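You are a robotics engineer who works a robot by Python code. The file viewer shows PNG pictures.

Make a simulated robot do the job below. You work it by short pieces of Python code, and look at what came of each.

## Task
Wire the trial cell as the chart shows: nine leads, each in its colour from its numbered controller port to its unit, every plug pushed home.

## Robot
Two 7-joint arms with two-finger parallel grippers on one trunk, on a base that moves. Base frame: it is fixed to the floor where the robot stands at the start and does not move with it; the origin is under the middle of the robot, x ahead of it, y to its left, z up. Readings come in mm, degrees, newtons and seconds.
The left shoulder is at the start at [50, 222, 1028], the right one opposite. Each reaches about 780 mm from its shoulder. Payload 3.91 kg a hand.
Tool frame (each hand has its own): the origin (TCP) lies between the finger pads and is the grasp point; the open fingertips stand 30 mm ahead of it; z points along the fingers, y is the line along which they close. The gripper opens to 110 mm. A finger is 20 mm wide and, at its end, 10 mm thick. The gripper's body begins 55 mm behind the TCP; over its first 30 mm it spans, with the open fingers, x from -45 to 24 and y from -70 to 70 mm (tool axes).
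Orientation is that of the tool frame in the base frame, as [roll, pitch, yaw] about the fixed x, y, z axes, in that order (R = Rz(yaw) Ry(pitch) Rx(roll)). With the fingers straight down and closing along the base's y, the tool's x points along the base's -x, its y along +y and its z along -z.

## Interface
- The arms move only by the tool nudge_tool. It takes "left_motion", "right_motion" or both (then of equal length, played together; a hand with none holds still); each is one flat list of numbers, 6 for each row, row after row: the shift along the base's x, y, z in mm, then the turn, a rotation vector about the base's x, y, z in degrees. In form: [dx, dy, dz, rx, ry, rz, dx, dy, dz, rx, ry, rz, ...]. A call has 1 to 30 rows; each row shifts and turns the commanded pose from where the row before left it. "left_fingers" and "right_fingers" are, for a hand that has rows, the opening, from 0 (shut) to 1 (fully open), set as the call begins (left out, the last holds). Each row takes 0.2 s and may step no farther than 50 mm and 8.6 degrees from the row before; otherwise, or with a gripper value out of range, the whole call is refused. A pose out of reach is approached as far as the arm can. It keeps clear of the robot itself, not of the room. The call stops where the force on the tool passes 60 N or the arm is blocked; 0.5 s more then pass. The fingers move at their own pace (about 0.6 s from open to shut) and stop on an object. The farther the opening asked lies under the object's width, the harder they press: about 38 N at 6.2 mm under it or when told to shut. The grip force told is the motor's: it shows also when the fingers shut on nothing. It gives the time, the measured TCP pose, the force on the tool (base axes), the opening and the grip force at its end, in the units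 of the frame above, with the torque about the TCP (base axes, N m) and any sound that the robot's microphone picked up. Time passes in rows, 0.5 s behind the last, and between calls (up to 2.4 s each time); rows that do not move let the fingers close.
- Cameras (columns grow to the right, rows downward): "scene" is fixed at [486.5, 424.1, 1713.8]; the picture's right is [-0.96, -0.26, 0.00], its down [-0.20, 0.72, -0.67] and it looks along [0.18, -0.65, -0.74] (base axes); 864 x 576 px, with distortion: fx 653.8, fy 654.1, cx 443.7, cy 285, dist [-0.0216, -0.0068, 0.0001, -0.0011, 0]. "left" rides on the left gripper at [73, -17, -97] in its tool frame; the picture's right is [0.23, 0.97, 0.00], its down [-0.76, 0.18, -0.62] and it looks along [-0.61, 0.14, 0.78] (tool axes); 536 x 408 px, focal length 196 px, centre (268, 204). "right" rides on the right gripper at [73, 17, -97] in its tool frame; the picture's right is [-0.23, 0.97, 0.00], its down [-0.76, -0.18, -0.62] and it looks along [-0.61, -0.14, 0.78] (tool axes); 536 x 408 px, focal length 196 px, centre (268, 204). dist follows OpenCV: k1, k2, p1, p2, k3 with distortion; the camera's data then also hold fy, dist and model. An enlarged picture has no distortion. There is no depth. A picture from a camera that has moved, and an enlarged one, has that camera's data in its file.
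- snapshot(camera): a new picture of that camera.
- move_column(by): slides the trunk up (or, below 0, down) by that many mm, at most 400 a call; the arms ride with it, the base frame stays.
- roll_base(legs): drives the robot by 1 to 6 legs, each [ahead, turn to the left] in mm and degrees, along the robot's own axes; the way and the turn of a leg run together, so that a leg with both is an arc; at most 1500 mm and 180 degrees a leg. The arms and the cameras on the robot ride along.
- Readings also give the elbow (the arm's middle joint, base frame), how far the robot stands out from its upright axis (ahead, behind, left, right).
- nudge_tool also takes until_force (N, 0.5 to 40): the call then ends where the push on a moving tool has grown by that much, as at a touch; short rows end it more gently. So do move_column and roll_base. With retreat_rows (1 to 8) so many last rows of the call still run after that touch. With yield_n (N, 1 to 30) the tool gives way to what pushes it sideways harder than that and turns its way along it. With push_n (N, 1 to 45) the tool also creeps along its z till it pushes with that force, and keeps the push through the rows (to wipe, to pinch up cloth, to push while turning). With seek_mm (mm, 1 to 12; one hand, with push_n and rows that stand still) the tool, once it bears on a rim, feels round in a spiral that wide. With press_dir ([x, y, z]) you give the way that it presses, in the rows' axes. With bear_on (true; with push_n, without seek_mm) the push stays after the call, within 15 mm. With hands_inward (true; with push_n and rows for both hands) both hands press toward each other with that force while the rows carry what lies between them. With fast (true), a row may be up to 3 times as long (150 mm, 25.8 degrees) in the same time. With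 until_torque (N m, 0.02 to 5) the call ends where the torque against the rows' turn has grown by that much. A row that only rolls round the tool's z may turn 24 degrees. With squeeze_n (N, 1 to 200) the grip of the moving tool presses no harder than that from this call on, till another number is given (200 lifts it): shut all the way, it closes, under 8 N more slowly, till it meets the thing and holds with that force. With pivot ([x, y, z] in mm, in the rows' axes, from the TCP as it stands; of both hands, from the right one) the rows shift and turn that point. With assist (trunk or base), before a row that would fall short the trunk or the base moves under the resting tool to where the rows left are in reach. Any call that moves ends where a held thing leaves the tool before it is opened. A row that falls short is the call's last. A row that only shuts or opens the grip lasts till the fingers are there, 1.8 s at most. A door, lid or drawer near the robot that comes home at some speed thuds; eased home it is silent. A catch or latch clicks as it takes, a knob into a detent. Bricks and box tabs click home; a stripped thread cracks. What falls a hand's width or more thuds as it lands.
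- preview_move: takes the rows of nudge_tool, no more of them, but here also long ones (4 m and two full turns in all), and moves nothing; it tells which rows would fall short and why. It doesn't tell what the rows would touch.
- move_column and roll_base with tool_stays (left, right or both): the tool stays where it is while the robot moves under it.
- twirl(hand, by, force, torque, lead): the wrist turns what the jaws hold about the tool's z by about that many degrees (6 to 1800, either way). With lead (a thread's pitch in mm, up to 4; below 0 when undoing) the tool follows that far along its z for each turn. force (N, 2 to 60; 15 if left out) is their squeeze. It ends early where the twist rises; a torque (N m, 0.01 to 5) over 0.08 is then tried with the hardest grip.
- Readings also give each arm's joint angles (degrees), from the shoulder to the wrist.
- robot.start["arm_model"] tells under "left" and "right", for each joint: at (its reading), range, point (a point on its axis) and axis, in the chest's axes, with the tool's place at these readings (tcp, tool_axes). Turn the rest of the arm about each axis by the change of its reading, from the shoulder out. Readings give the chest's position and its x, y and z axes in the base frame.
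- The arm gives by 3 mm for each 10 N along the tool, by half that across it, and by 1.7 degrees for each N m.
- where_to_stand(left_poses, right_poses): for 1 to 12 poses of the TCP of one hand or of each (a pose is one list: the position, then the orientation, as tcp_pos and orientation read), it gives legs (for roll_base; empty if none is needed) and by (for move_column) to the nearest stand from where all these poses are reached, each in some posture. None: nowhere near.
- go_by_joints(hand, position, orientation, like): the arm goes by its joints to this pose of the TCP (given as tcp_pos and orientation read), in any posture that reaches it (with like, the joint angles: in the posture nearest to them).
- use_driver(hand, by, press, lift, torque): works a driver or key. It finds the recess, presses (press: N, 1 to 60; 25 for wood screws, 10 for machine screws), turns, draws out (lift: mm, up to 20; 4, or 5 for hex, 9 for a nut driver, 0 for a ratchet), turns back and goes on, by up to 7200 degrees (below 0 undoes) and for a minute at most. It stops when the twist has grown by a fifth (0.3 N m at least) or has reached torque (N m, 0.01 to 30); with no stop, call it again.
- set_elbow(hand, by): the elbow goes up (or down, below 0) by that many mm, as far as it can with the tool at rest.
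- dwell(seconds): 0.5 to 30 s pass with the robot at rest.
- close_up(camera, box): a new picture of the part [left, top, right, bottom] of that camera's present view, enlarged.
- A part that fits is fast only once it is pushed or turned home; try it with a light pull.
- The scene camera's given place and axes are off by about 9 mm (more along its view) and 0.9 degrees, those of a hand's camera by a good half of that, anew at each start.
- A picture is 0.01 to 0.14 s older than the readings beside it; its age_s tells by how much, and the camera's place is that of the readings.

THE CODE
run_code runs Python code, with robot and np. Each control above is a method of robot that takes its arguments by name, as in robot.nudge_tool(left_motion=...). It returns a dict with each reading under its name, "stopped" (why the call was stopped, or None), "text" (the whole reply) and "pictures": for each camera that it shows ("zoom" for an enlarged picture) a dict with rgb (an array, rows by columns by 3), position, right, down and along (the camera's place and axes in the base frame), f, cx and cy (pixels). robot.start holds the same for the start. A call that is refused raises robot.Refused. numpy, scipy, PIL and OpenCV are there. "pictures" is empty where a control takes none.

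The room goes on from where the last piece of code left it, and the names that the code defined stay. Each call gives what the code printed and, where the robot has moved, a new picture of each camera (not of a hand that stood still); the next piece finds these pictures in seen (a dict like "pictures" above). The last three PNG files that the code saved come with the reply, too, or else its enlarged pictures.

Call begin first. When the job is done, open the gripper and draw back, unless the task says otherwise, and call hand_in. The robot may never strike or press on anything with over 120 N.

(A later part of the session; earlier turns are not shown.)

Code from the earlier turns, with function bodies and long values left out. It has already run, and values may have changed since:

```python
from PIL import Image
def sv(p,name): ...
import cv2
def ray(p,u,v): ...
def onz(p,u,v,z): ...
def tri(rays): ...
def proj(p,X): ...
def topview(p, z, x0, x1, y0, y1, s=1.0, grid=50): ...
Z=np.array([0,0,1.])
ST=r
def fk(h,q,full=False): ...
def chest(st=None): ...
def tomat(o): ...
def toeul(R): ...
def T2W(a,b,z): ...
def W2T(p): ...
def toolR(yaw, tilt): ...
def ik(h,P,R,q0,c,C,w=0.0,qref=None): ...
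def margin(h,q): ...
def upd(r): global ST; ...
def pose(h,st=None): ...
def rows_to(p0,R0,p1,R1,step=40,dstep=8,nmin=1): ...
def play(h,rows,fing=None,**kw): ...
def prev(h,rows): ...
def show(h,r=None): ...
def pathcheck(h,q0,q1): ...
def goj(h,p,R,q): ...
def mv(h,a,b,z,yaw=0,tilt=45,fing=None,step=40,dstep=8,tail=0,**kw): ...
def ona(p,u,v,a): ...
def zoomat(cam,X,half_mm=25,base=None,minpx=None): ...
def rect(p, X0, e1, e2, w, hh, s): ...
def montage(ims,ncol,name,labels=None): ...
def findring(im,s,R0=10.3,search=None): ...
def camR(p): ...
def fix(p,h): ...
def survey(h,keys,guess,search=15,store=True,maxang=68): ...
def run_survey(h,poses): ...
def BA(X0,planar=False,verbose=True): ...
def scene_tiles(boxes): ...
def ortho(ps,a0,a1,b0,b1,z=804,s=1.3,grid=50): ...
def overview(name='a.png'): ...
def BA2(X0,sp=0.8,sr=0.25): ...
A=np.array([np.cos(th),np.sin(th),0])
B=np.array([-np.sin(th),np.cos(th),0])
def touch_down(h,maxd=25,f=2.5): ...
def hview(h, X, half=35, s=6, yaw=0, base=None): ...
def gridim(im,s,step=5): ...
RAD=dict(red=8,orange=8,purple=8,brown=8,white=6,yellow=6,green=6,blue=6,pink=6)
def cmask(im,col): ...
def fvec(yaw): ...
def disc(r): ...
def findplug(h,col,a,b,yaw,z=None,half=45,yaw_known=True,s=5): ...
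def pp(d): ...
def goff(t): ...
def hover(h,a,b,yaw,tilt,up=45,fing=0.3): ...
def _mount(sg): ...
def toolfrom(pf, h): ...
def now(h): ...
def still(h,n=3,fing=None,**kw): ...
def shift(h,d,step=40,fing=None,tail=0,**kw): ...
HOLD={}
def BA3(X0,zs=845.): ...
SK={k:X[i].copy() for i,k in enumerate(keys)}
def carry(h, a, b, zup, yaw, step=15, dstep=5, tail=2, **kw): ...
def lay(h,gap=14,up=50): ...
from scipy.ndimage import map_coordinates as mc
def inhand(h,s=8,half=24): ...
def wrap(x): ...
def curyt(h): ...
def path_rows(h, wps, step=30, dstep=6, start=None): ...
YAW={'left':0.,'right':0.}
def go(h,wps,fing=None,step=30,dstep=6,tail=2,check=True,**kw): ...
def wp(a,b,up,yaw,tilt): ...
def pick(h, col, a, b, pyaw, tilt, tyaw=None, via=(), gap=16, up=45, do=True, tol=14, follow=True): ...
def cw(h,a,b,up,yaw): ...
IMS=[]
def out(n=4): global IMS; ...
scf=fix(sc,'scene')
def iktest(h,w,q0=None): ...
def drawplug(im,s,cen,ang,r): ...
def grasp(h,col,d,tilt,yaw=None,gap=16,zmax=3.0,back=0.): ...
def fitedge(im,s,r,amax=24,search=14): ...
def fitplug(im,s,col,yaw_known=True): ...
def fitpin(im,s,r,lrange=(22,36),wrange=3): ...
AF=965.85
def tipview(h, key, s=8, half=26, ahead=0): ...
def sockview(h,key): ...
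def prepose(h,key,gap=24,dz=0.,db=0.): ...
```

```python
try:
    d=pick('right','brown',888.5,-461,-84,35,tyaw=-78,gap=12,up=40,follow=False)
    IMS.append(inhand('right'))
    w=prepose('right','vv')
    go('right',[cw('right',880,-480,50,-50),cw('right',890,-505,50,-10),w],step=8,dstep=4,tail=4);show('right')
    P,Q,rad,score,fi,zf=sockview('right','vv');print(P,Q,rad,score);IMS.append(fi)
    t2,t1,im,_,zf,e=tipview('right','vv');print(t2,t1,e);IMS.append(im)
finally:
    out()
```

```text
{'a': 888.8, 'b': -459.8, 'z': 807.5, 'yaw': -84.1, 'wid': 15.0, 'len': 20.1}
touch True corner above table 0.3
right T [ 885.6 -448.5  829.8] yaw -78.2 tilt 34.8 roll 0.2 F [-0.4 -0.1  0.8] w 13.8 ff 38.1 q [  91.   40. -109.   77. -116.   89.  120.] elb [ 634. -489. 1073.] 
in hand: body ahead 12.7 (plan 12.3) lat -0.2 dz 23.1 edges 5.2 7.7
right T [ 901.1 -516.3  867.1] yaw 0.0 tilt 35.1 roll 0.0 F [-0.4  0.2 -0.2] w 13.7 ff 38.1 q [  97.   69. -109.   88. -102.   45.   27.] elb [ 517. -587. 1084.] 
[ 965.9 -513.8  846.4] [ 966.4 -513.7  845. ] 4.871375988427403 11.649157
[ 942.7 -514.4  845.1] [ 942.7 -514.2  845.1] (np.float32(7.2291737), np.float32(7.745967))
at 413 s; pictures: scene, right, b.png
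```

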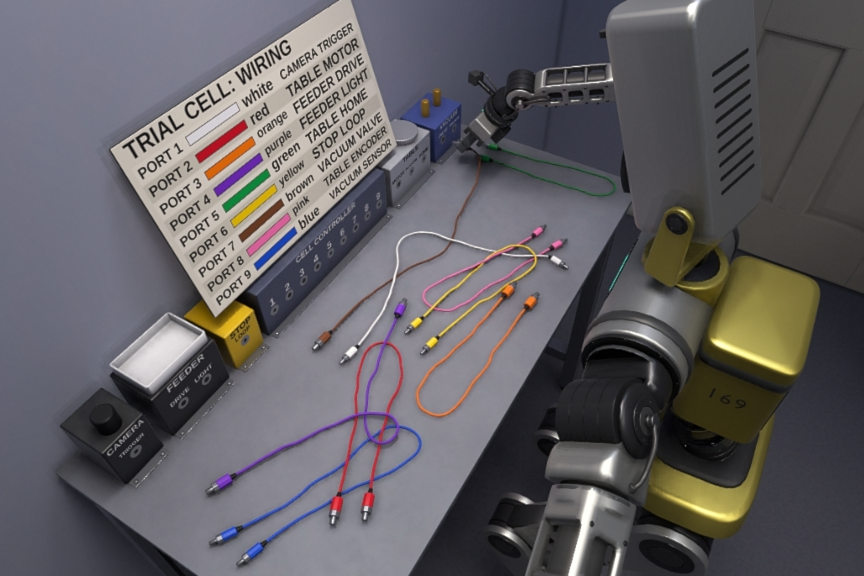

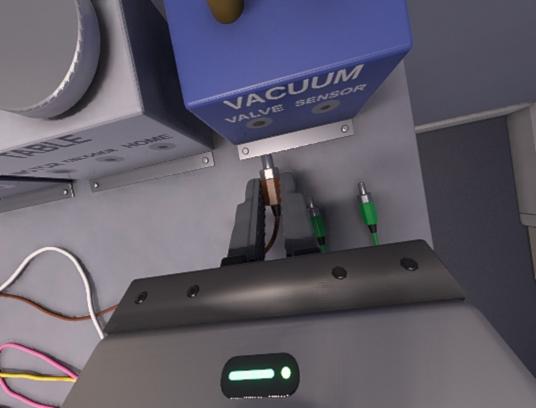

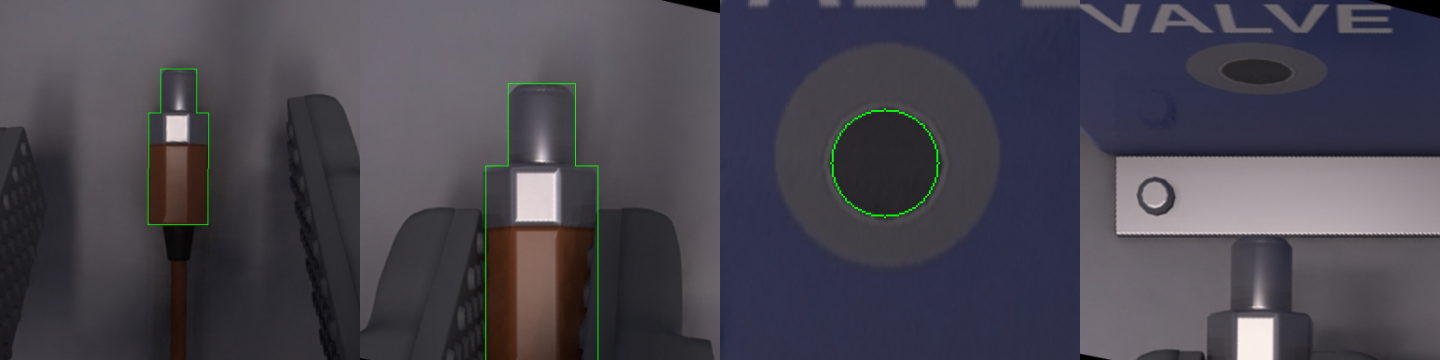

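```python
def tipnow(h,r=None):
    r=r or ST;p,R=now(h);p=(p+np.array(r[h+'_tcp_pos']))/2
    return W2T(p+R@HOLD[h]['tip'])
def feed(h,n,stp,f):
    r=upd(robot.nudge_tool(**{h+'_motion':list(map(float,np.r_[A*stp,0,0,0]))*n},until_force=f))
    t=tipnow(h);print('feed stop=%s depth %.1f b %.1f z %.1f F'%(bool(r['stopped']),t[0]-AF,t[1],t[2]),W2T(r[h+'_force']),'M',np.round(W2T(r[h+'_moment']),2).tolist(),[l for l in r['text'].split('\n') if 'sound' in l or 'heard' in l or 'click' in l])
    return r,t[0]-AF
shift('right',A*19+B*0.7+Z*0.3,6,tail=3)
P,Q,rad,score,fi,zf=sockview('right','vv');print(P,Q,rad,score)
t2,t1,im,_,zf,e=tipview('right','vv');print(t2,t1,e);IMS.append(im)
r,dep=feed('right',20,1.0,6)
print(r['text'])
t2,t1,im,_,zf,e=tipview('right','vv');IMS.append(im)
out()
```

```text
[ 965.8 -516.   851.8] [ 967.5 -515.3  845. ] 4.587152065046388 4.6041346
[ 961.7 -515.3  847. ] [ 962.2 -515.   847. ] (np.float32(6.990925), np.float32(5.1386337))
feed stop=True depth 6.9 b -515.0 z 845.0 F [-1.2 -0.4  0.4] M [-0.01, 0.02, 0.02] []
clock: 418.0
left_tcp_pos: [750.5, 332.2, 1013.7]
left_orientation: [-179.7, -29.8, -15.6]
left_force: [0.9, -0.3, -0.3]
left_moment: [0.02, -0.03, 0.04]
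left_gripper_width: 27.4
left_finger_force: 0.1
left_joint angles: [141.3, 109.6, -102.7, 91.9, -96.5, 97.9, -18.4]
left_elbow: [429.5, 312.5, 1014.9]
right_tcp_pos: [761.1, -743.7, 868.2]
right_orientation: [-179.8, -34.6, -15.4]
right_force: [-1.3, -0.1, 0.4]
right_moment: [-0.01, 0.02, 0.02]
right_gripper_width: 13.7
right_finger_force: 37.3
right_joint angles: [95.7, 62.7, -109.1, 78.6, -97.3, 44.0, 22.3]
right_elbow: [374.1, -699.7, 1086.7]
right joints allow a turn about the tool's z of: [150.0, -190.0]
trunk travel left (down, up): [-322.0, 161.0]
robot x, y, heading: [299.9, -186.4, -14.5]
stands out: [613.0, 293.0, 669.0, 541.0]
chest position: [298.8, -183.5, 1079.8]
chest axes: [[0.9686, -0.2487, 0.0], [0.2487, 0.9686, 0.0], [0.0, 0.0, 1.0]]
stopped in row 15 (right hand): the force on the tool changed by as much as was asked; the commanded pose now lies on the row's line, as far along as the tool got
at 418 s; pictures: scene, right, b.png
```

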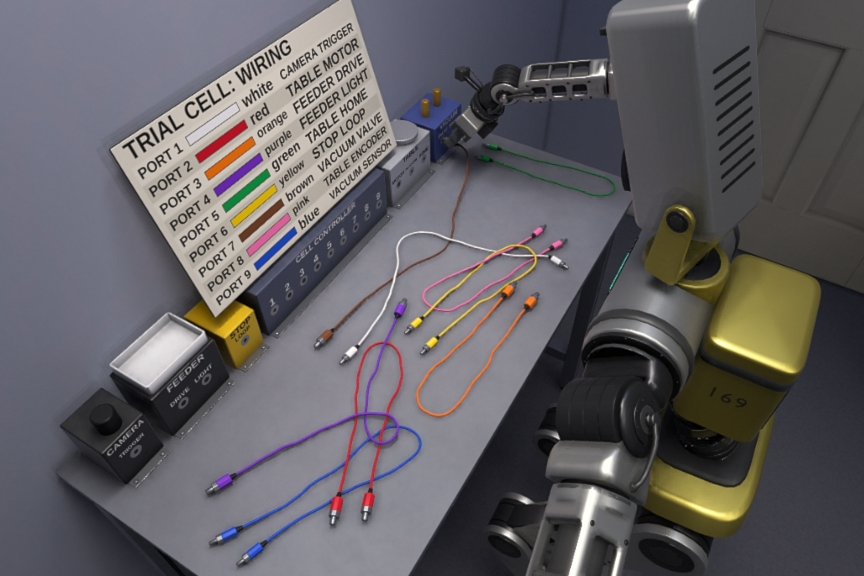

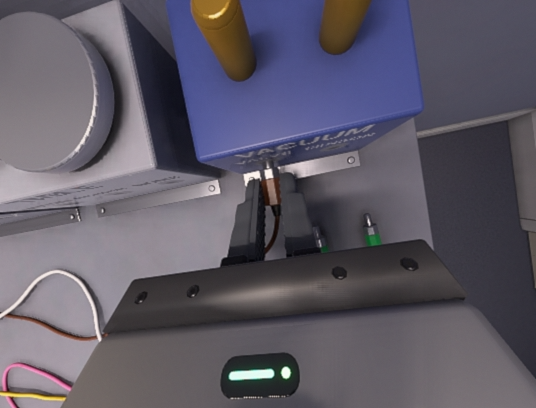

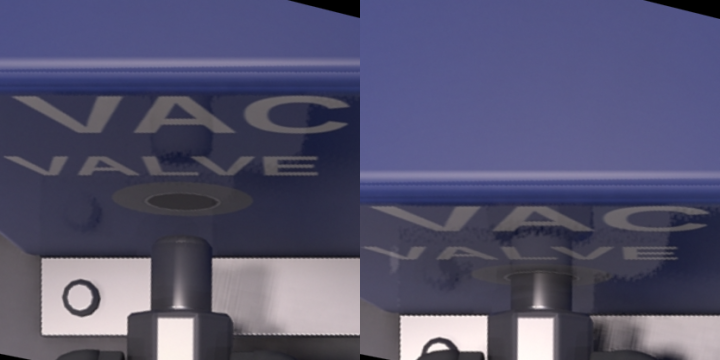

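```python
r,dep=feed('right',16,0.8,22)
print([l for l in r['text'].split('\n') if ':' not in l or 'stopped' in l], [k for k in r.keys() if k not in robot.start])
t2,t1,im,_,zf,e=tipview('right','vv');IMS.append(im)
z=zoomat('scene',T2W(950,-515,845),40);IMS.append(z['rgb'][:,144:720].astype(np.uint8))
out()
```

```text
feed stop=False depth 12.1 b -514.6 z 845.2 F [-17.7   3.2   2.5] M [0.07, 0.28, 0.12] ['heard: snap']
[] ["right joints allow a turn about the tool's z of", 'heard']
at 421 s; pictures: scene, right, b.png
```

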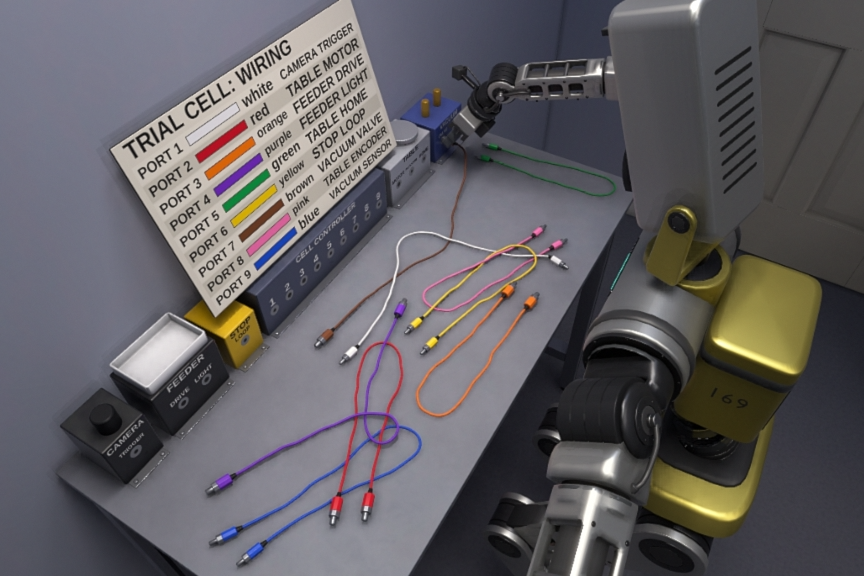

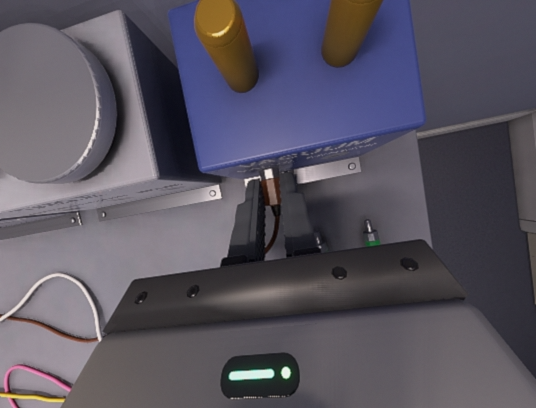

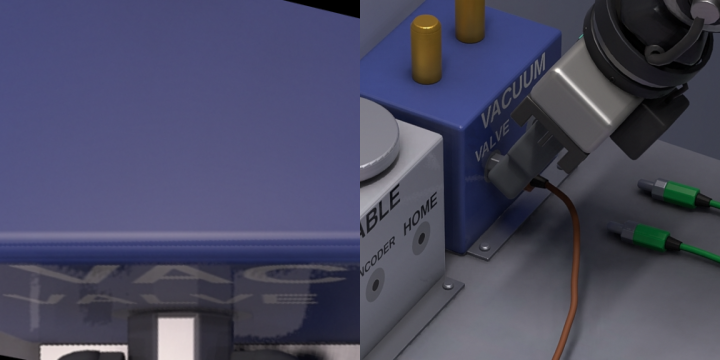

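```python
def meanF(h):
    r=upd(robot.dwell(seconds=0.6));return W2T(r[h+'_mean force']),r
def release(h,pull=True,gap=9):
    F,r=meanF(h)
    if F[0]<-2: shift(h,A*F[0]*0.19,1.5,tail=1)
    F,r=meanF(h);t0=tipnow(h)
    if pull:
        r=upd(robot.nudge_tool(**{h+'_motion':list(map(float,np.r_[-A*0.4,0,0,0]))*8},until_force=float(max(2.5,3.0-F[0]))))
        t=tipnow(h);print('F0',F,'test pull stop=%s depth %.1f -> %.1f'%(bool(r['stopped']),t0[0]-AF,t[0]-AF),W2T(r[h+'_force']),r.get('heard'))
        if not r['stopped']: raise RuntimeError('plug not fast')
        shift(h,A*0.8,1.5)
    H=HOLD[h];r=still(h,3,(2*RAD[H['col']]+gap)/110)
    r=play(h,[list(np.r_[-A*2+Z*5,0,0,0])]*3+[list(np.r_[-A*9+Z*10,0,0,0])]*4+[[0]*6]*2)
    if r.get('heard'): print('heard',r['heard'])
    HOLD.pop(h)
def seat(h,key,col,s=9):
    # how far the body stands from the face, seen from above
    base=fix(robot.snapshot(camera=h)['pictures'][h],h)
    X=T2W(AF-14,SK[key][1],845.);im,zf=hview(h,X,24,s,0,base)
    im=drawplug(im,s,np.array([24,24+4])*s,0,RAD[col]);return im
release('right');show('right')
IMS.append(seat('right','vv','brown'))
z=zoomat('scene',T2W(950,-515,845),30);IMS.append(z['rgb'][:,144:720].astype(np.uint8))
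out()
```

```text
F0 [-8.4  1.3  0.5] test pull stop=False depth 12.4 -> 12.5 [-3.2  1.4  0.6] None
Traceback (most recent call last):
  File "code56", line 22, in <module>
    release('right');show('right')
    ~~~~~~~^^^^^^^^^
  File "code56", line 11, in release
    if not r['stopped']: raise RuntimeError('plug not fast')
                         ^^^^^^^^^^^^^^^^^^^^^^^^^^^^^^^^^^^
RuntimeError: plug not fast
at 425 s; pictures: scene
```

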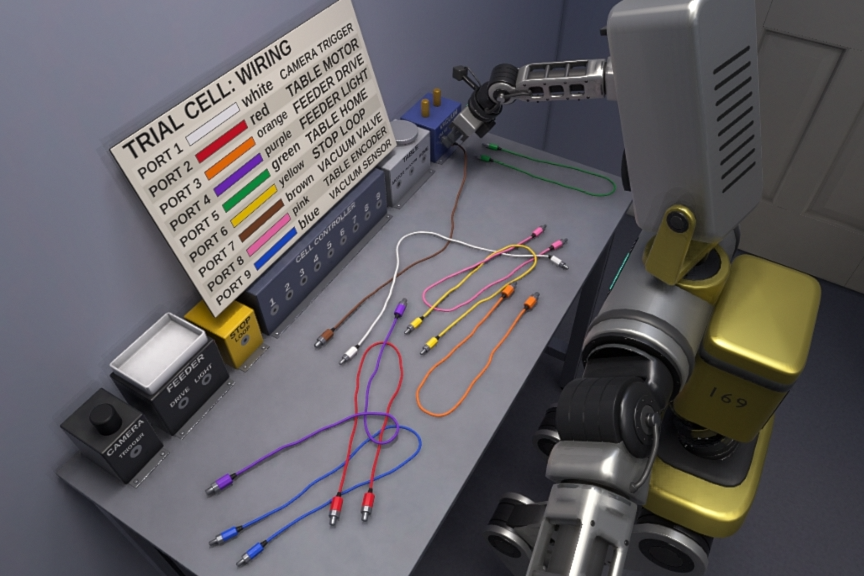

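```python
def release(h,pull=True,gap=9):
    F,r=meanF(h);t0=tipnow(h)
    if F[0]<-2.5: shift(h,A*F[0]*0.45,2.0,tail=1);F,r=meanF(h)
    if pull:
        r=upd(robot.nudge_tool(**{h+'_motion':list(map(float,np.r_[-A*0.5,0,0,0]))*20},until_force=float(max(2.0,2.5-F[0]))))
        t=tipnow(h);print('F0 %.1f test pull stop=%s depth %.1f -> %.1f'%(F[0],bool(r['stopped']),t0[0]-AF,t[0]-AF),W2T(r[h+'_force']),r.get('heard'))
        if not r['stopped'] or t[0]-AF<9.3: raise RuntimeError('plug not fast')
        shift(h,A*2.0,1.0)
    H=HOLD[h];r=still(h,3,(2*RAD[H['col']]+gap)/110)
    r=play(h,[list(np.r_[-A*2+Z*5,0,0,0])]*3+[list(np.r_[-A*9+Z*10,0,0,0])]*4+[[0]*6]*2)
    if r.get('heard'): print('heard',r['heard'])
    HOLD.pop(h)
release('right');show('right')
IMS.append(seat('right','vv','brown'))
z=zoomat('scene',T2W(950,-515,845),30);IMS.append(z['rgb'][:,144:720].astype(np.uint8))
out()
```

```text
F0 1.7 test pull stop=True depth 12.5 -> 12.4 [ 0.4  0.  -0.3] None
right T [ 894.3 -515.3  923.3] yaw 0.1 tilt 34.9 roll 0.2 F [-0.1  0.2 -0.1] w 23.6 ff 0.1 q [ 104.   71. -106.   90.  -99.   54.   24.] elb [ 510. -592. 1092.]
at 431 s; pictures: scene, right, b.png
```

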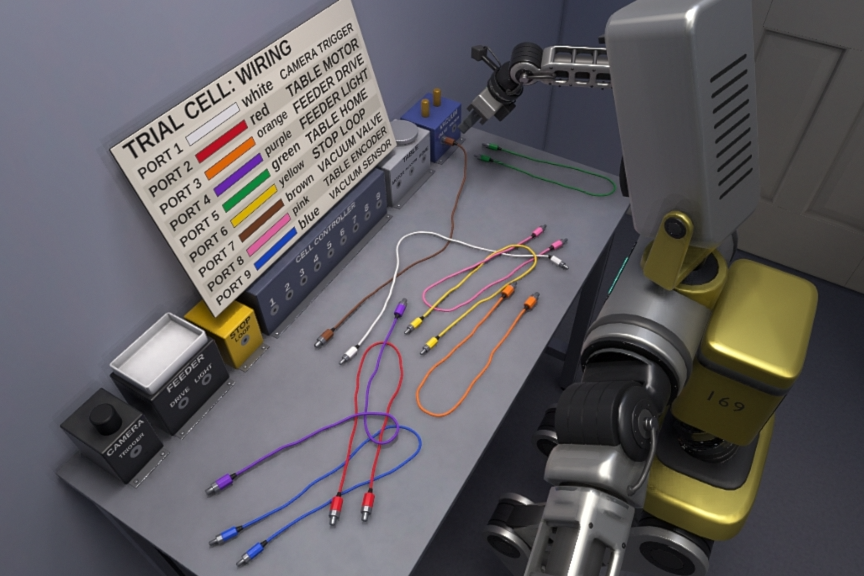

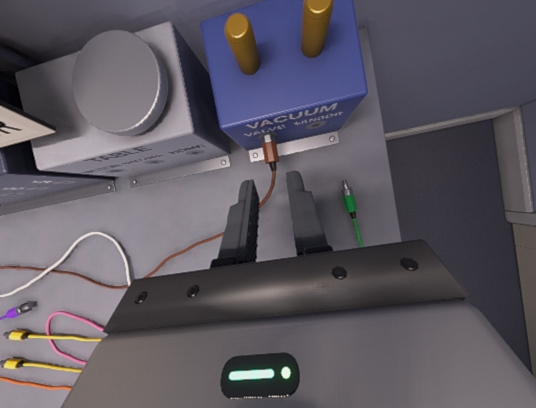

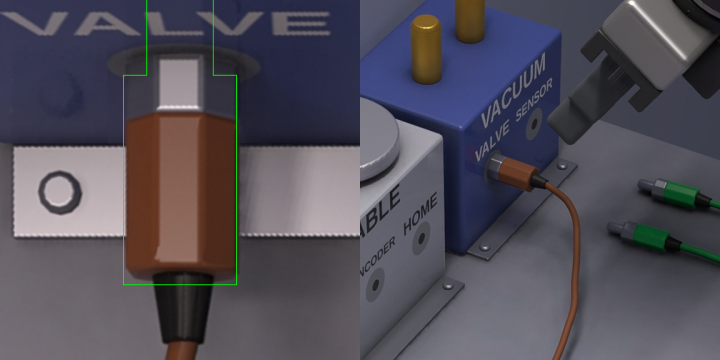

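```python
DONE={}
def insert(h,key,via=(),step=12):
    H=HOLD[h];col=H['col']
    w=prepose(h,key);wa=list(w);wa[0]-=6;wa[2]+=28
    go(h,list(via)+[wa],step=step,dstep=5,tail=1)
    go(h,[w],step=7,tail=4,check=False)
    P,Q,rad,score,fi,zf=sockview(h,key)
    t2,t1,im,_,zf2,e=tipview(h,key);IMS.append(im)
    r=still(h,1);tz=(tipnow(h,r)[2]*2+t1[2])/3
    print('socket',P,Q,'r %.1f sc %.1f'%(rad,score),'tip',t2,t1,'z %.1f'%tz)
    if score<7 or abs(rad-(3.45 if RAD[col]<7 else 4.9))>0.5 or abs(Q[1]-SK[key][1])>3.5 or np.linalg.norm(t2-t1)>1.8: IMS.append(fi);raise RuntimeError('alignment doubtful')
    shift(h,A*(Q[0]-t2[0]-5)+B*(Q[1]-t2[1])+Z*(845+ZOFF[h]-tz),6,tail=2)
    r,dep=feed(h,20,1.0,6)
    if dep<3.5: raise RuntimeError('on the rim')
    finish(h,key,'snap' in str(r.get('heard')))
def finish(h,key,snapped=False):
    col=HOLD[h]['col']
    for k in range(2):
        r,dep=feed(h,16,0.8,22 if k==0 else 16);snapped|='snap' in str(r.get('heard'))
        if snapped and dep>9.8: break
    if not snapped: raise RuntimeError('no snap')
    release(h);DONE[key]=col
    IMS.append(seat(h,key,col))
ZOFF={'left':0.,'right':0.};DONE['vv']='brown'
go('right',[wp(700,-540,200,0,30)],step=45,dstep=8)
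overview()
```

```text
at 433 s; pictures: scene, right, a.png
```

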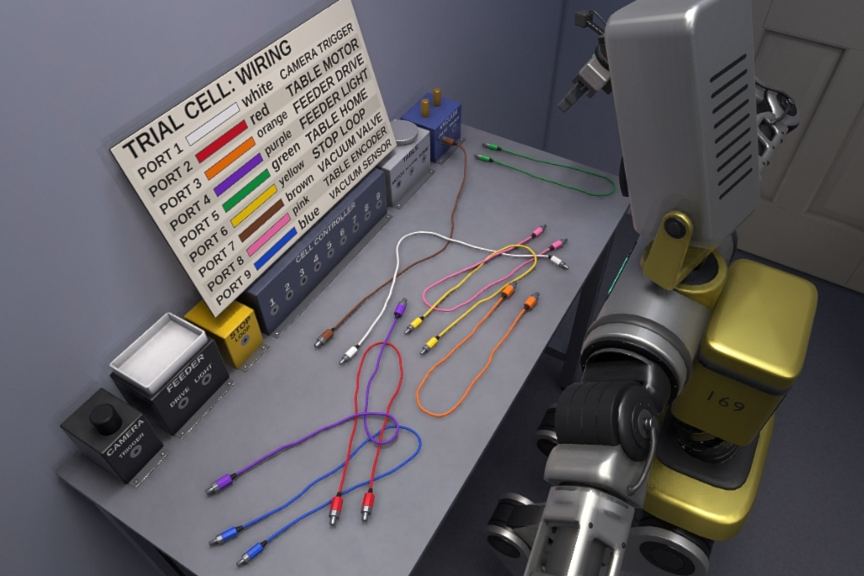

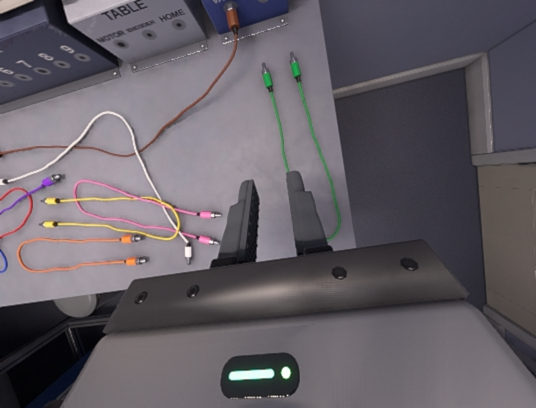

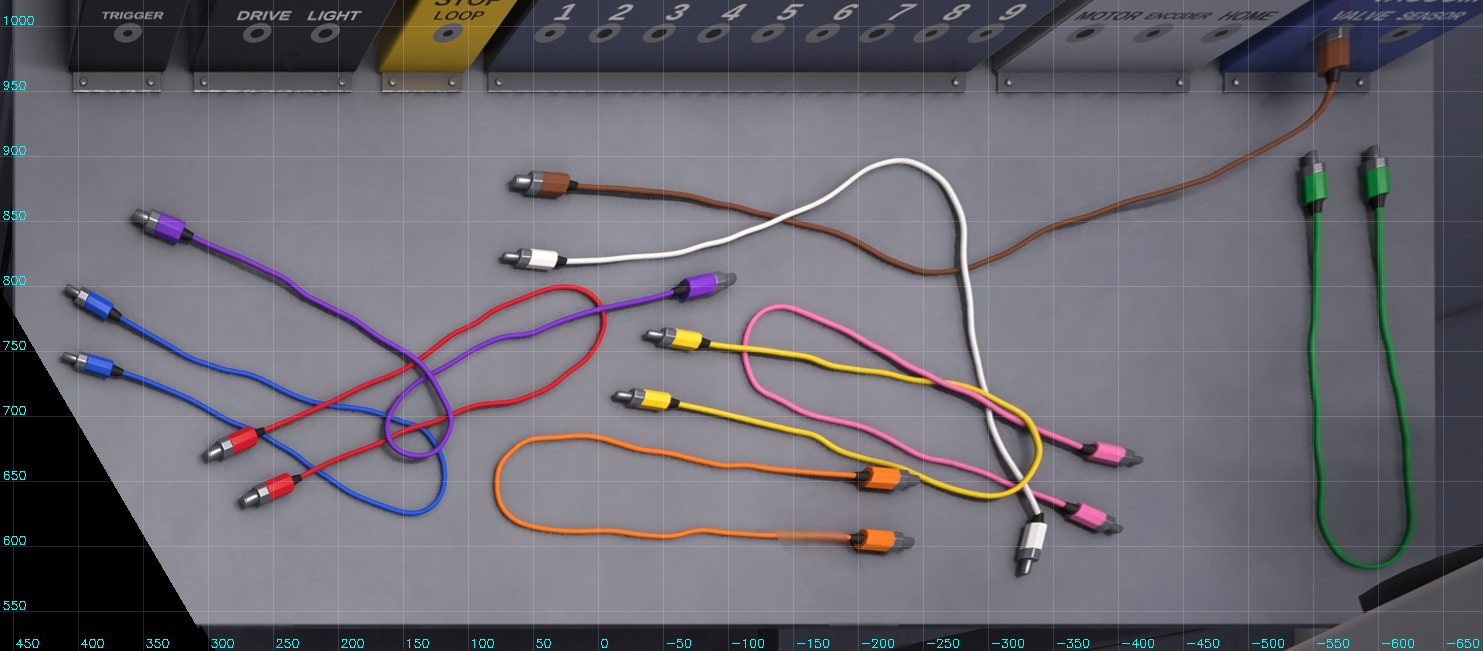

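```python
try:
    d=pick('right','brown',879,42,87,35,via=[wp(780,-200,150,40,35)],gap=12,up=40)
    IMS.append(inhand('right'))
    insert('right','p7',via=[cw('right',890,-30,70,65),cw('right',895,-130,90,25),cw('right',895,-200,90,0)])
    show('right')
finally:
    out()
```

```text
{'a': 876.9, 'b': 38.6, 'z': 807.5, 'yaw': 84.8, 'wid': 15.2, 'len': 20.4}
touch True corner above table 1.6
right T [876.8  27.6 831.8] yaw 84.6 tilt 34.8 roll -0.1 F [-0.4 -0.6 -0.7] w 13.4 ff 38.4 q [ 81.   1. -92.  54. -76.  54. -38.] elb [ 684. -299. 1025.] 
in hand: body ahead 10.7 (plan 12.3) lat -0.1 dz 24.4 edges 6.4 7.7
socket [ 965.8 -179.4  844.3] [ 965.6 -179.5  845. ] r 5.0 sc 11.7 tip [ 940.5 -179.5  844.9] [ 940.5 -179.6  844.9] z 844.8
feed stop=True depth 6.2 b -180.3 z 844.5 F [ 0.5  0.  -0.3] M [0.01, 0.03, -0.02] []
feed stop=False depth 11.9 b -180.9 z 845.1 F [-17.7  -2.6   1. ] M [-0.04, 0.31, -0.09] ['heard: snap']
F0 -0.4 test pull stop=True depth 11.9 -> 12.0 [0.5 0.  0. ] None
right T [ 897.4 -179.8  925.7] yaw 0.1 tilt 34.9 roll -0.4 F [ 0.5 -0.7 -0.5] w 23.4 ff 0.1 q [ 102.   28. -104.   96. -114.   69.   76.] elb [ 659. -438. 1126.]
at 467 s; pictures: scene, right, b.png
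```

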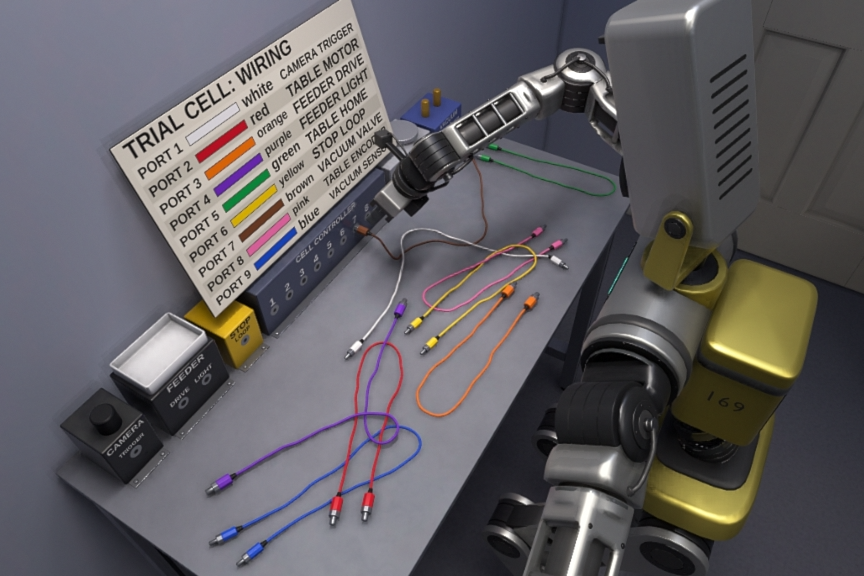

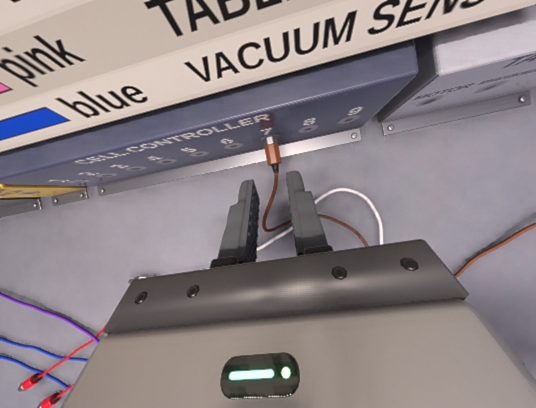

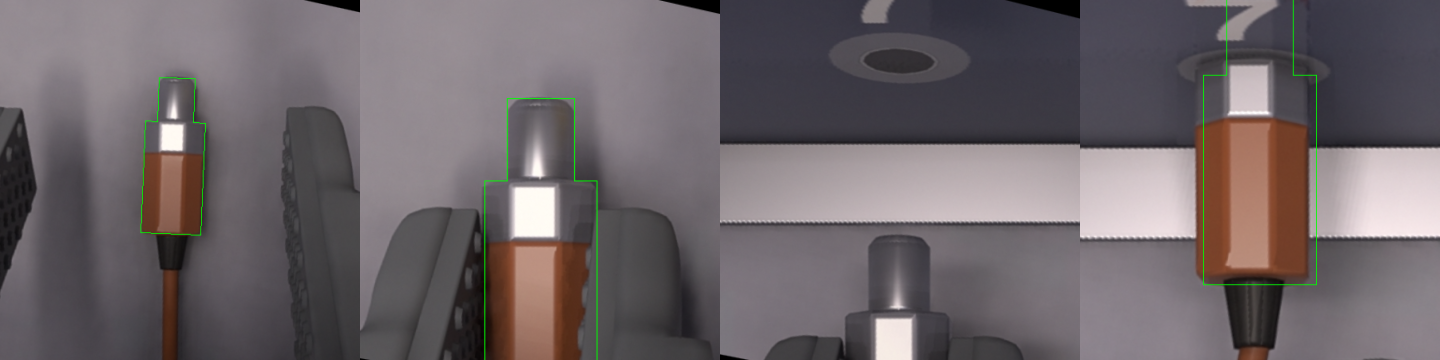

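```python
try:
    d=pick('right','yellow',713,-42,82,35,via=[wp(780,-170,130,40,35)],gap=12,up=40)
    IMS.append(inhand('right'))
    go('right',[wp(715,-120,170,60,40),wp(735,-300,330,10,45),wp(750,-520,290,-45,45),wp(755,-660,170,-70,40),wp(755,-720,110,-75,35)],step=14,dstep=5);show('right')
    ps=scene_tiles([[390,210,582,338]]);IMS.append(ortho(ps,560,900,-450,0,804,1.6))
finally:
    out()
```

```text
{'a': 711.3, 'b': -40.3, 'z': 806.0, 'yaw': 81.1, 'wid': 12.4, 'len': 20.6}
touch True corner above table 1.6
right T [710.8 -52.  831.1] yaw 81.1 tilt 35.0 roll 0.2 F [-0.9 -1.   0.3] w 11.2 ff 38.1 q [  90.   28. -107.  114. -103.   40.   10.] elb [ 664. -434. 1063.] 
in hand: body ahead 11.4 (plan 12.3) lat -0.4 dz 25.9 edges 7.0 7.7
right T [ 753.  -707.6  938.3] yaw -75.0 tilt 35.2 roll 0.0 F [-0.2  0.4 -0.5] w 11.2 ff 38.1 q [ 111.   86. -108.   91. -123.   87.   81.] elb [ 437. -613. 1081.]
at 491 s; pictures: scene, right
```

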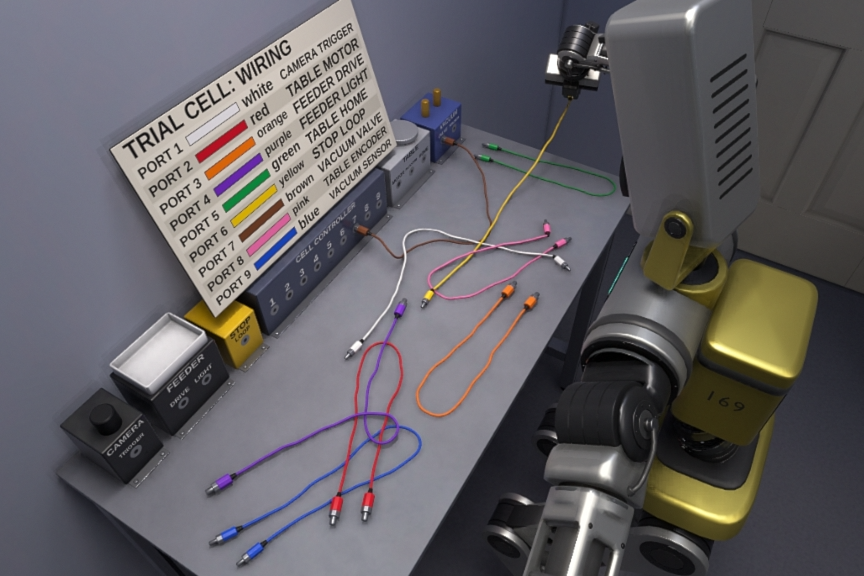

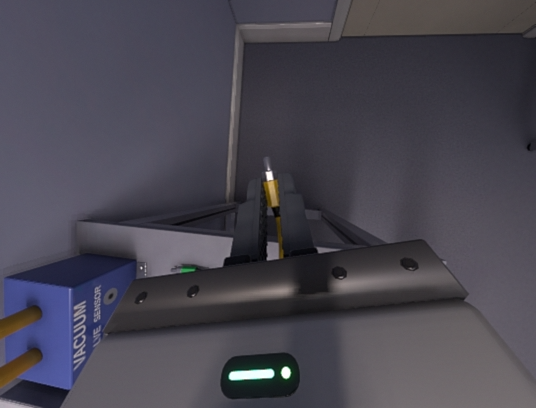

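```python
def look(a0,a1,b0,b1,s=2.0,name='a.png'):
    cs=np.array([proj(scf,T2W(a,b,800)) for a in(a0,a1) for b in(b0,b1)]);lo=cs.min(0);hi=cs.max(0);c=(lo+hi)/2;hw=max((hi-lo)[0]/2,(hi-lo)[1]/2*1.5,72);hh=hw/1.5
    hw=min(hw,432);hh=min(hh,288);c=np.clip(c,[hw,hh],[864-hw,576-hh])
    ps=scene_tiles([[float(c[0]-hw),float(c[1]-hh),float(c[0]+hw),float(c[1]+hh)]])
    Image.fromarray(ortho(ps,a0,a1,b0,b1,804,s)).save(name)
look(570,880,-450,-30,2.0)
```

```text
at 491 s; pictures: a.png
```

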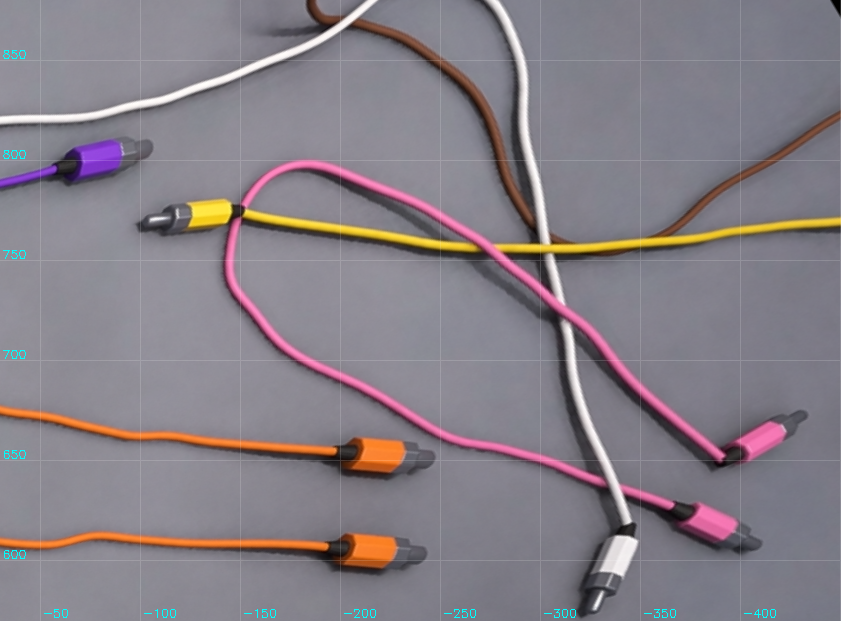

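```python
go('right',[wp(750,-600,300,-70,45),wp(745,-590,380,-65,50),wp(740,-630,380,-65,50)],step=8,dstep=4);show('right')
look(570,880,-450,-30,2.0)
```

```text
right T [ 731.8 -615.4 1208.5] yaw -65.3 tilt 49.8 roll -0.2 F [-0.7  0.  -0.4] w 11.2 ff 37.4 q [ 155.   70. -117.   97. -119.  113.   68.] elb [ 452. -591. 1175.]
at 502 s; pictures: scene, right, a.png
```

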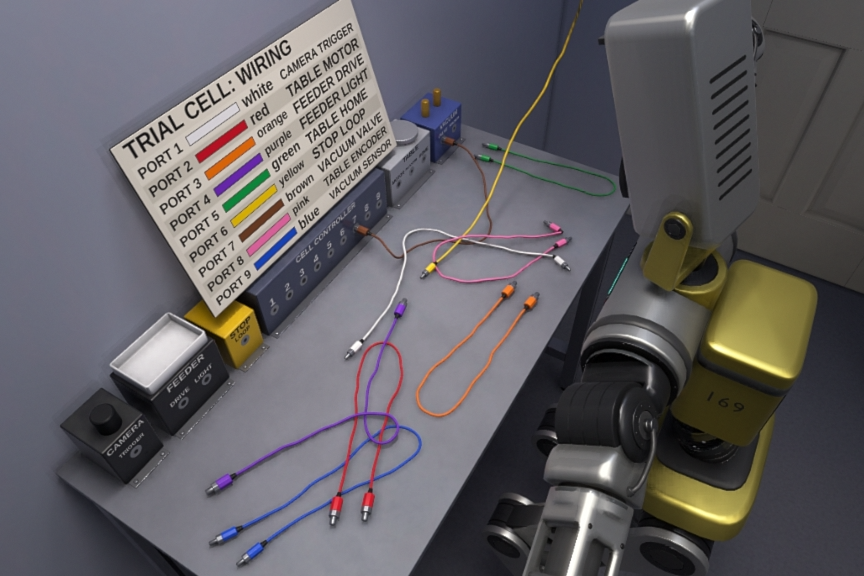

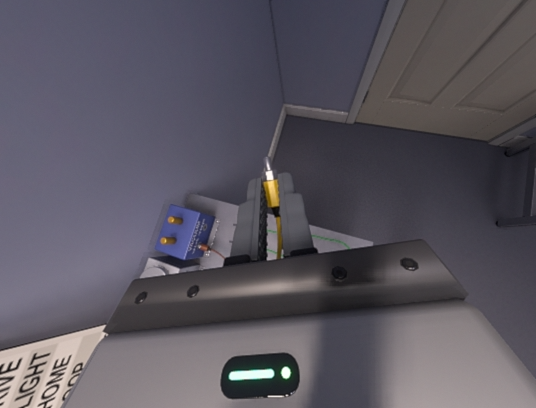

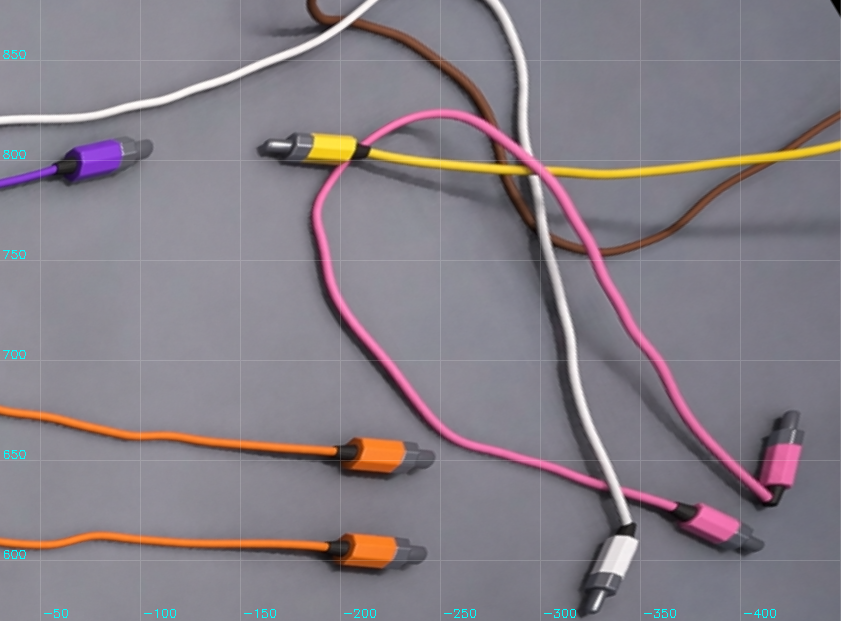

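```python
try:
    d=pick('left','yellow',803,-188,86,25,tyaw=-94,via=[wp(760,250,170,-40,25),wp(790,-50,130,-85,25)],gap=12,up=45,do=False)
finally:
    out()
```

```text
{'a': 808.8, 'b': -194.1, 'z': 806.0, 'yaw': 81.3, 'wid': 12.8, 'len': 20.8}
at 507 s; pictures: scene, left, b.png
```

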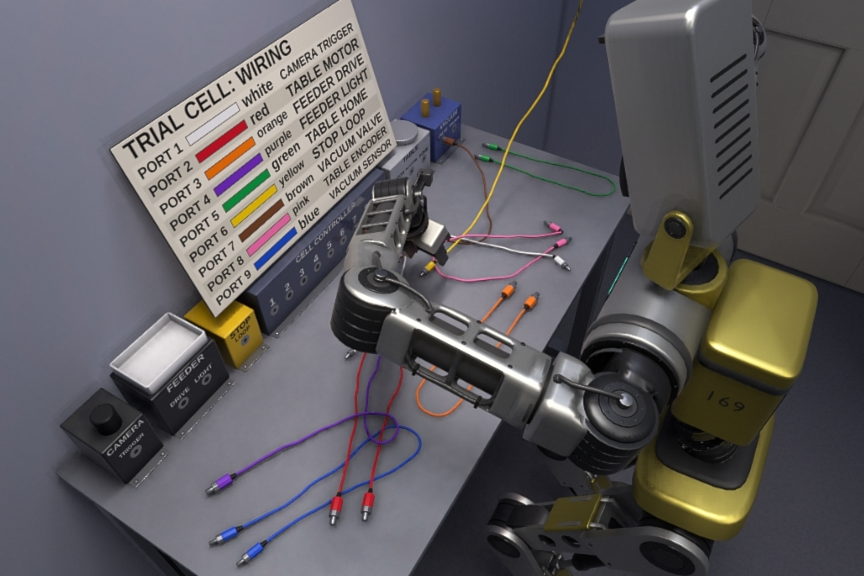

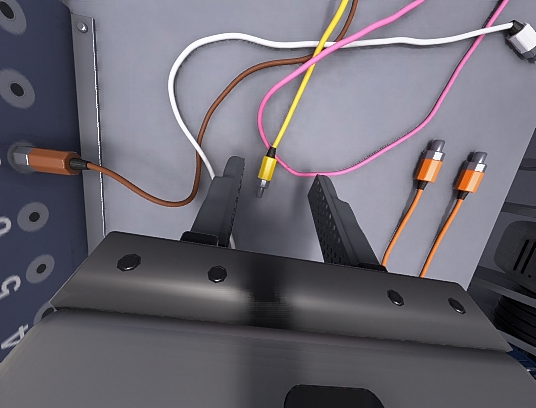

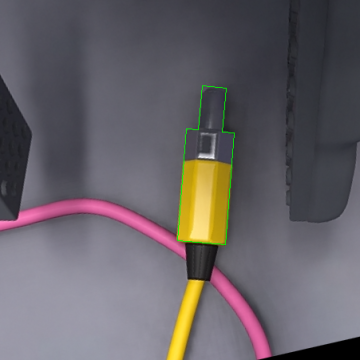

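```python
def go2(wl,wr,n):
    # one waypoint pair after another, n rows each
    for a_,b_,k in zip(wl,wr,n):
        rows={}
        for h,w in (('left',a_),('right',b_)):
            p0,R0=pose(h);y0,t0=curyt(h);y0=YAW[h]+wrap(y0-YAW[h])
            D=max(np.linalg.norm(np.array(w[:3])-W2T(p0)),1e-3);ang=max(np.hypot(w[3]-y0,w[4]-t0),1e-3)
            rows[h]=path_rows(h,[w],D/k*1.0001,1e9);assert len(rows[h])==k
            YAW[h]=w[3]
        t=robot.preview_move(left_motion=[float(x) for r_ in rows['left'] for x in r_],right_motion=[float(x) for r_ in rows['right'] for x in r_])['text']
        if 'every row is in reach' not in t: raise RuntimeError(t[:400])
        r=upd(robot.nudge_tool(left_motion=[float(x) for r_ in rows['left'] for x in r_]+[0.]*6,right_motion=[float(x) for r_ in rows['right'] for x in r_]+[0.]*6))
        if r['stopped']: raise RuntimeError(r['stopped'])
ok=grasp('left','yellow',d,25,yaw=d['yaw']-180,gap=10,back=7,zmax=6);print(ok);YAW['left']=d['yaw']-180
if ok:
    shift('left',[0,0,20],8)
    go2([wp(800,-60,35,-92,25),wp(805,80,30,-95,25),wp(810,125,15,-97,25)],[wp(760,-570,230,-75,45),wp(770,-490,70,-85,35),wp(770,-468,15,-88,35)],[20,20,10])
    show('left');show('right')
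    lay('right',gap=12,up=60);lay('left',gap=12,up=60)
    go('left',[wp(760,400,170,-40,20),wp(650,520,180,0,30)],step=45,dstep=8)
    go('right',[wp(700,-540,200,0,30)],step=45,dstep=8)
    overview()
```

```text
touch True corner above table 0.1
left T [ 812.  -178.9  831.5] yaw -98.7 tilt 25.2 roll 0.2 F [0.4 0.  0.6] w 10.7 ff 38.2 q [  93.    5. -109.   71.  -62.   54.  -44.] elb [ 679.  138. 1081.] 
True
left T [810.3 136.  846.5] yaw -97.5 tilt 25.3 roll 0.3 F [-0.2  0.3 -0.7] w 10.7 ff 37.9 q [  96.   52. -110.   87.  -60.   66.  -73.] elb [ 577.  350. 1089.] 
right T [ 769.2 -455.5  846.4] yaw -88.4 tilt 35.0 roll 0.3 F [ 0.4 -0.5  0. ] w 11.2 ff 37.4 q [ 107.   51. -127.  106. -107.   93.  144.] elb [ 584. -538. 1123.] 
laid True corner 1.9
laid True corner 1.0
at 543 s; pictures: scene, right, left, a.png
```

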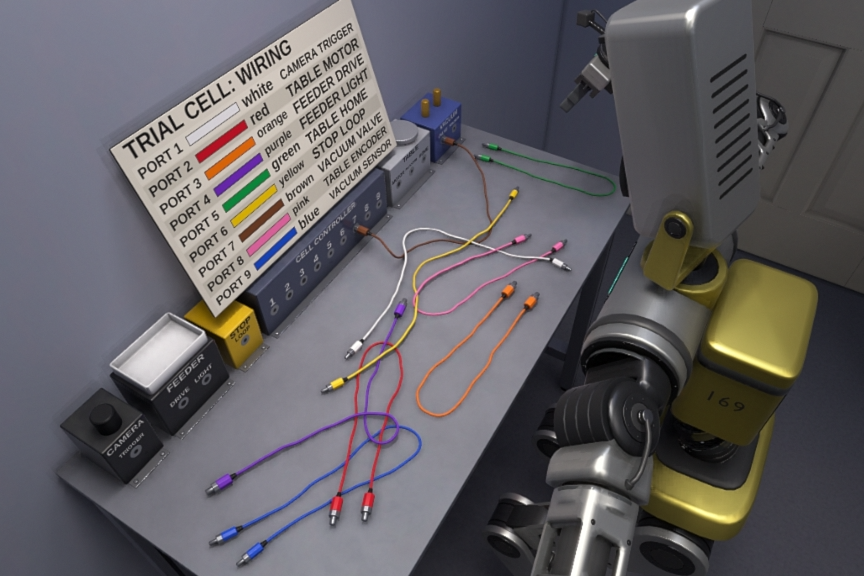

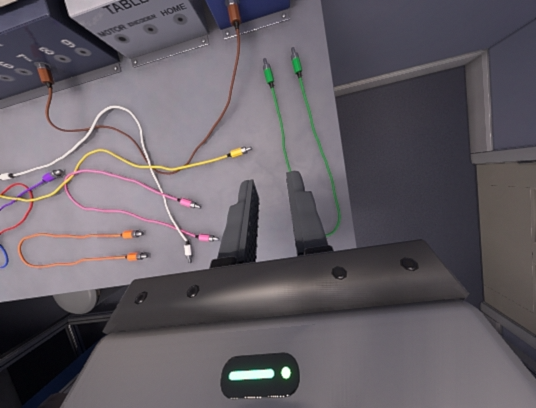

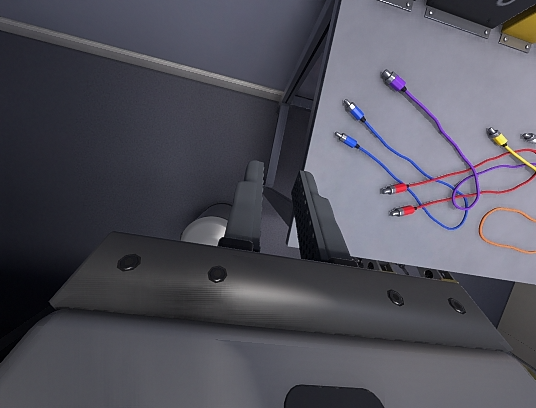

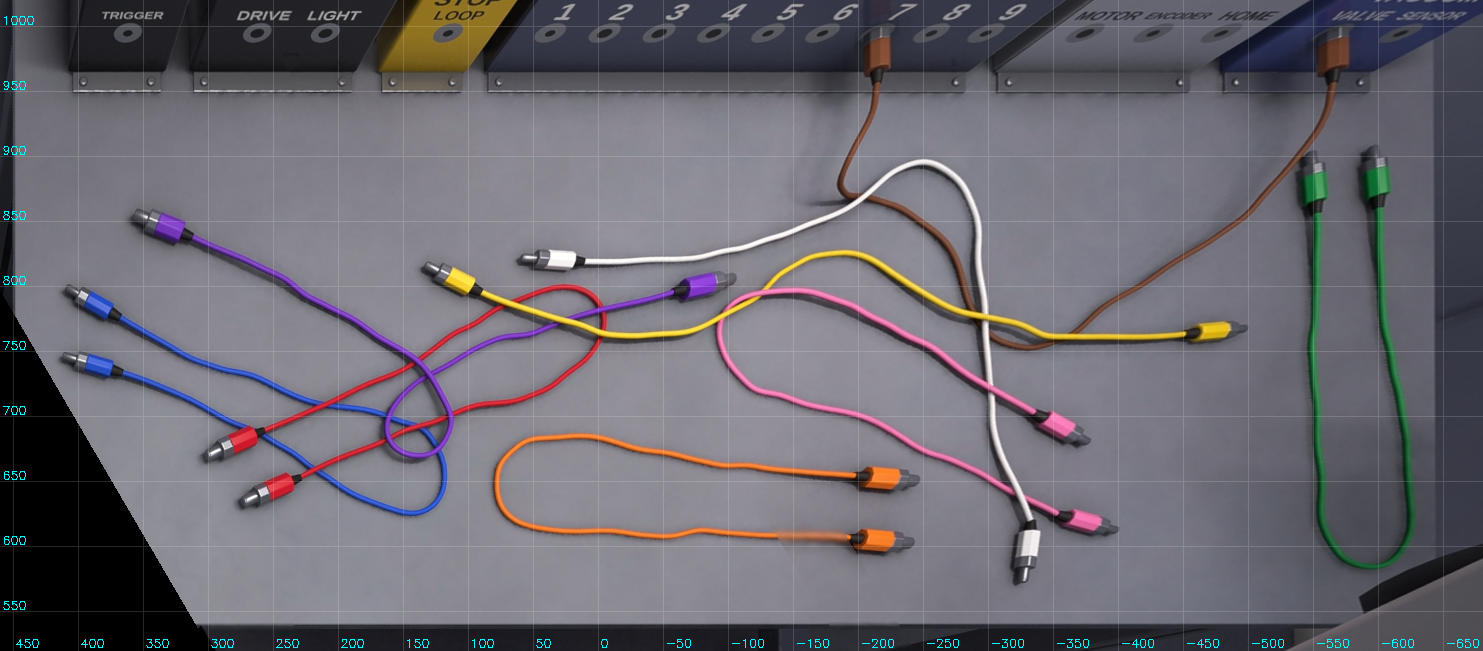

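```python
for w in [wp(692,-355,0,-122,30),wp(692,-355,0,-105,30),wp(692,-355,0,-95,30),wp(618,-378,0,-100,30),wp(765,-470,0,-85,35)]: iktest('right',w,np.array([80,50,-85,100,-115,100,130.]))
for w in [wp(692,-355,0,-122,35),wp(692,-355,0,-122,45),wp(618,-378,0,-105,45),wp(950,-220,39,0,35),wp(950,-220,39,0,45)]: iktest('left',w,np.array([80,0,-86,60,-100,70,0.]))
```

```text
[ 698. -346.  831. -122.   30.] e 54.8 [  74.   49.  -85.  103. -101.  114.  171.]
[ 695. -345.  831. -105.   30.] e 15.0 [  77.   48.  -90.  115. -105.  114.  171.]
[ 693. -344.  831.  -95.   30.] e 0.0 [  78.   47.  -92.  120. -108.  114.  168.]
[ 620. -367.  831. -100.   30.] e 25.2 [  71.   61.  -88.  134. -109.  114.  171.]
[ 764. -458.  830.  -85.   35.] e 0.0 [  78.   59.  -91.  108. -124.  106.  135.]
[ 699. -345.  830. -122.   35.] e 0.0 [ 70. -19. -79.  55. -88.  72. -55.]
[ 700. -342.  828. -122.   45.] e 0.0 [ 65. -16. -75.  56. -84.  69. -62.]
[ 622. -363.  828. -105.   45.] e 0.0 [  66.  -11.  -88.   83. -102.   50.  -17.]
[ 938. -220.  869.    0.   35.] e 0.0 [  85.  -20.  -92.   38. -124.   68.   65.]
[ 934. -220.  867.    0.   45.] e 0.0 [  81.  -15.  -91.   51. -141.   70.   75.]
at 543 s; pictures: none, as the robot has not moved
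```

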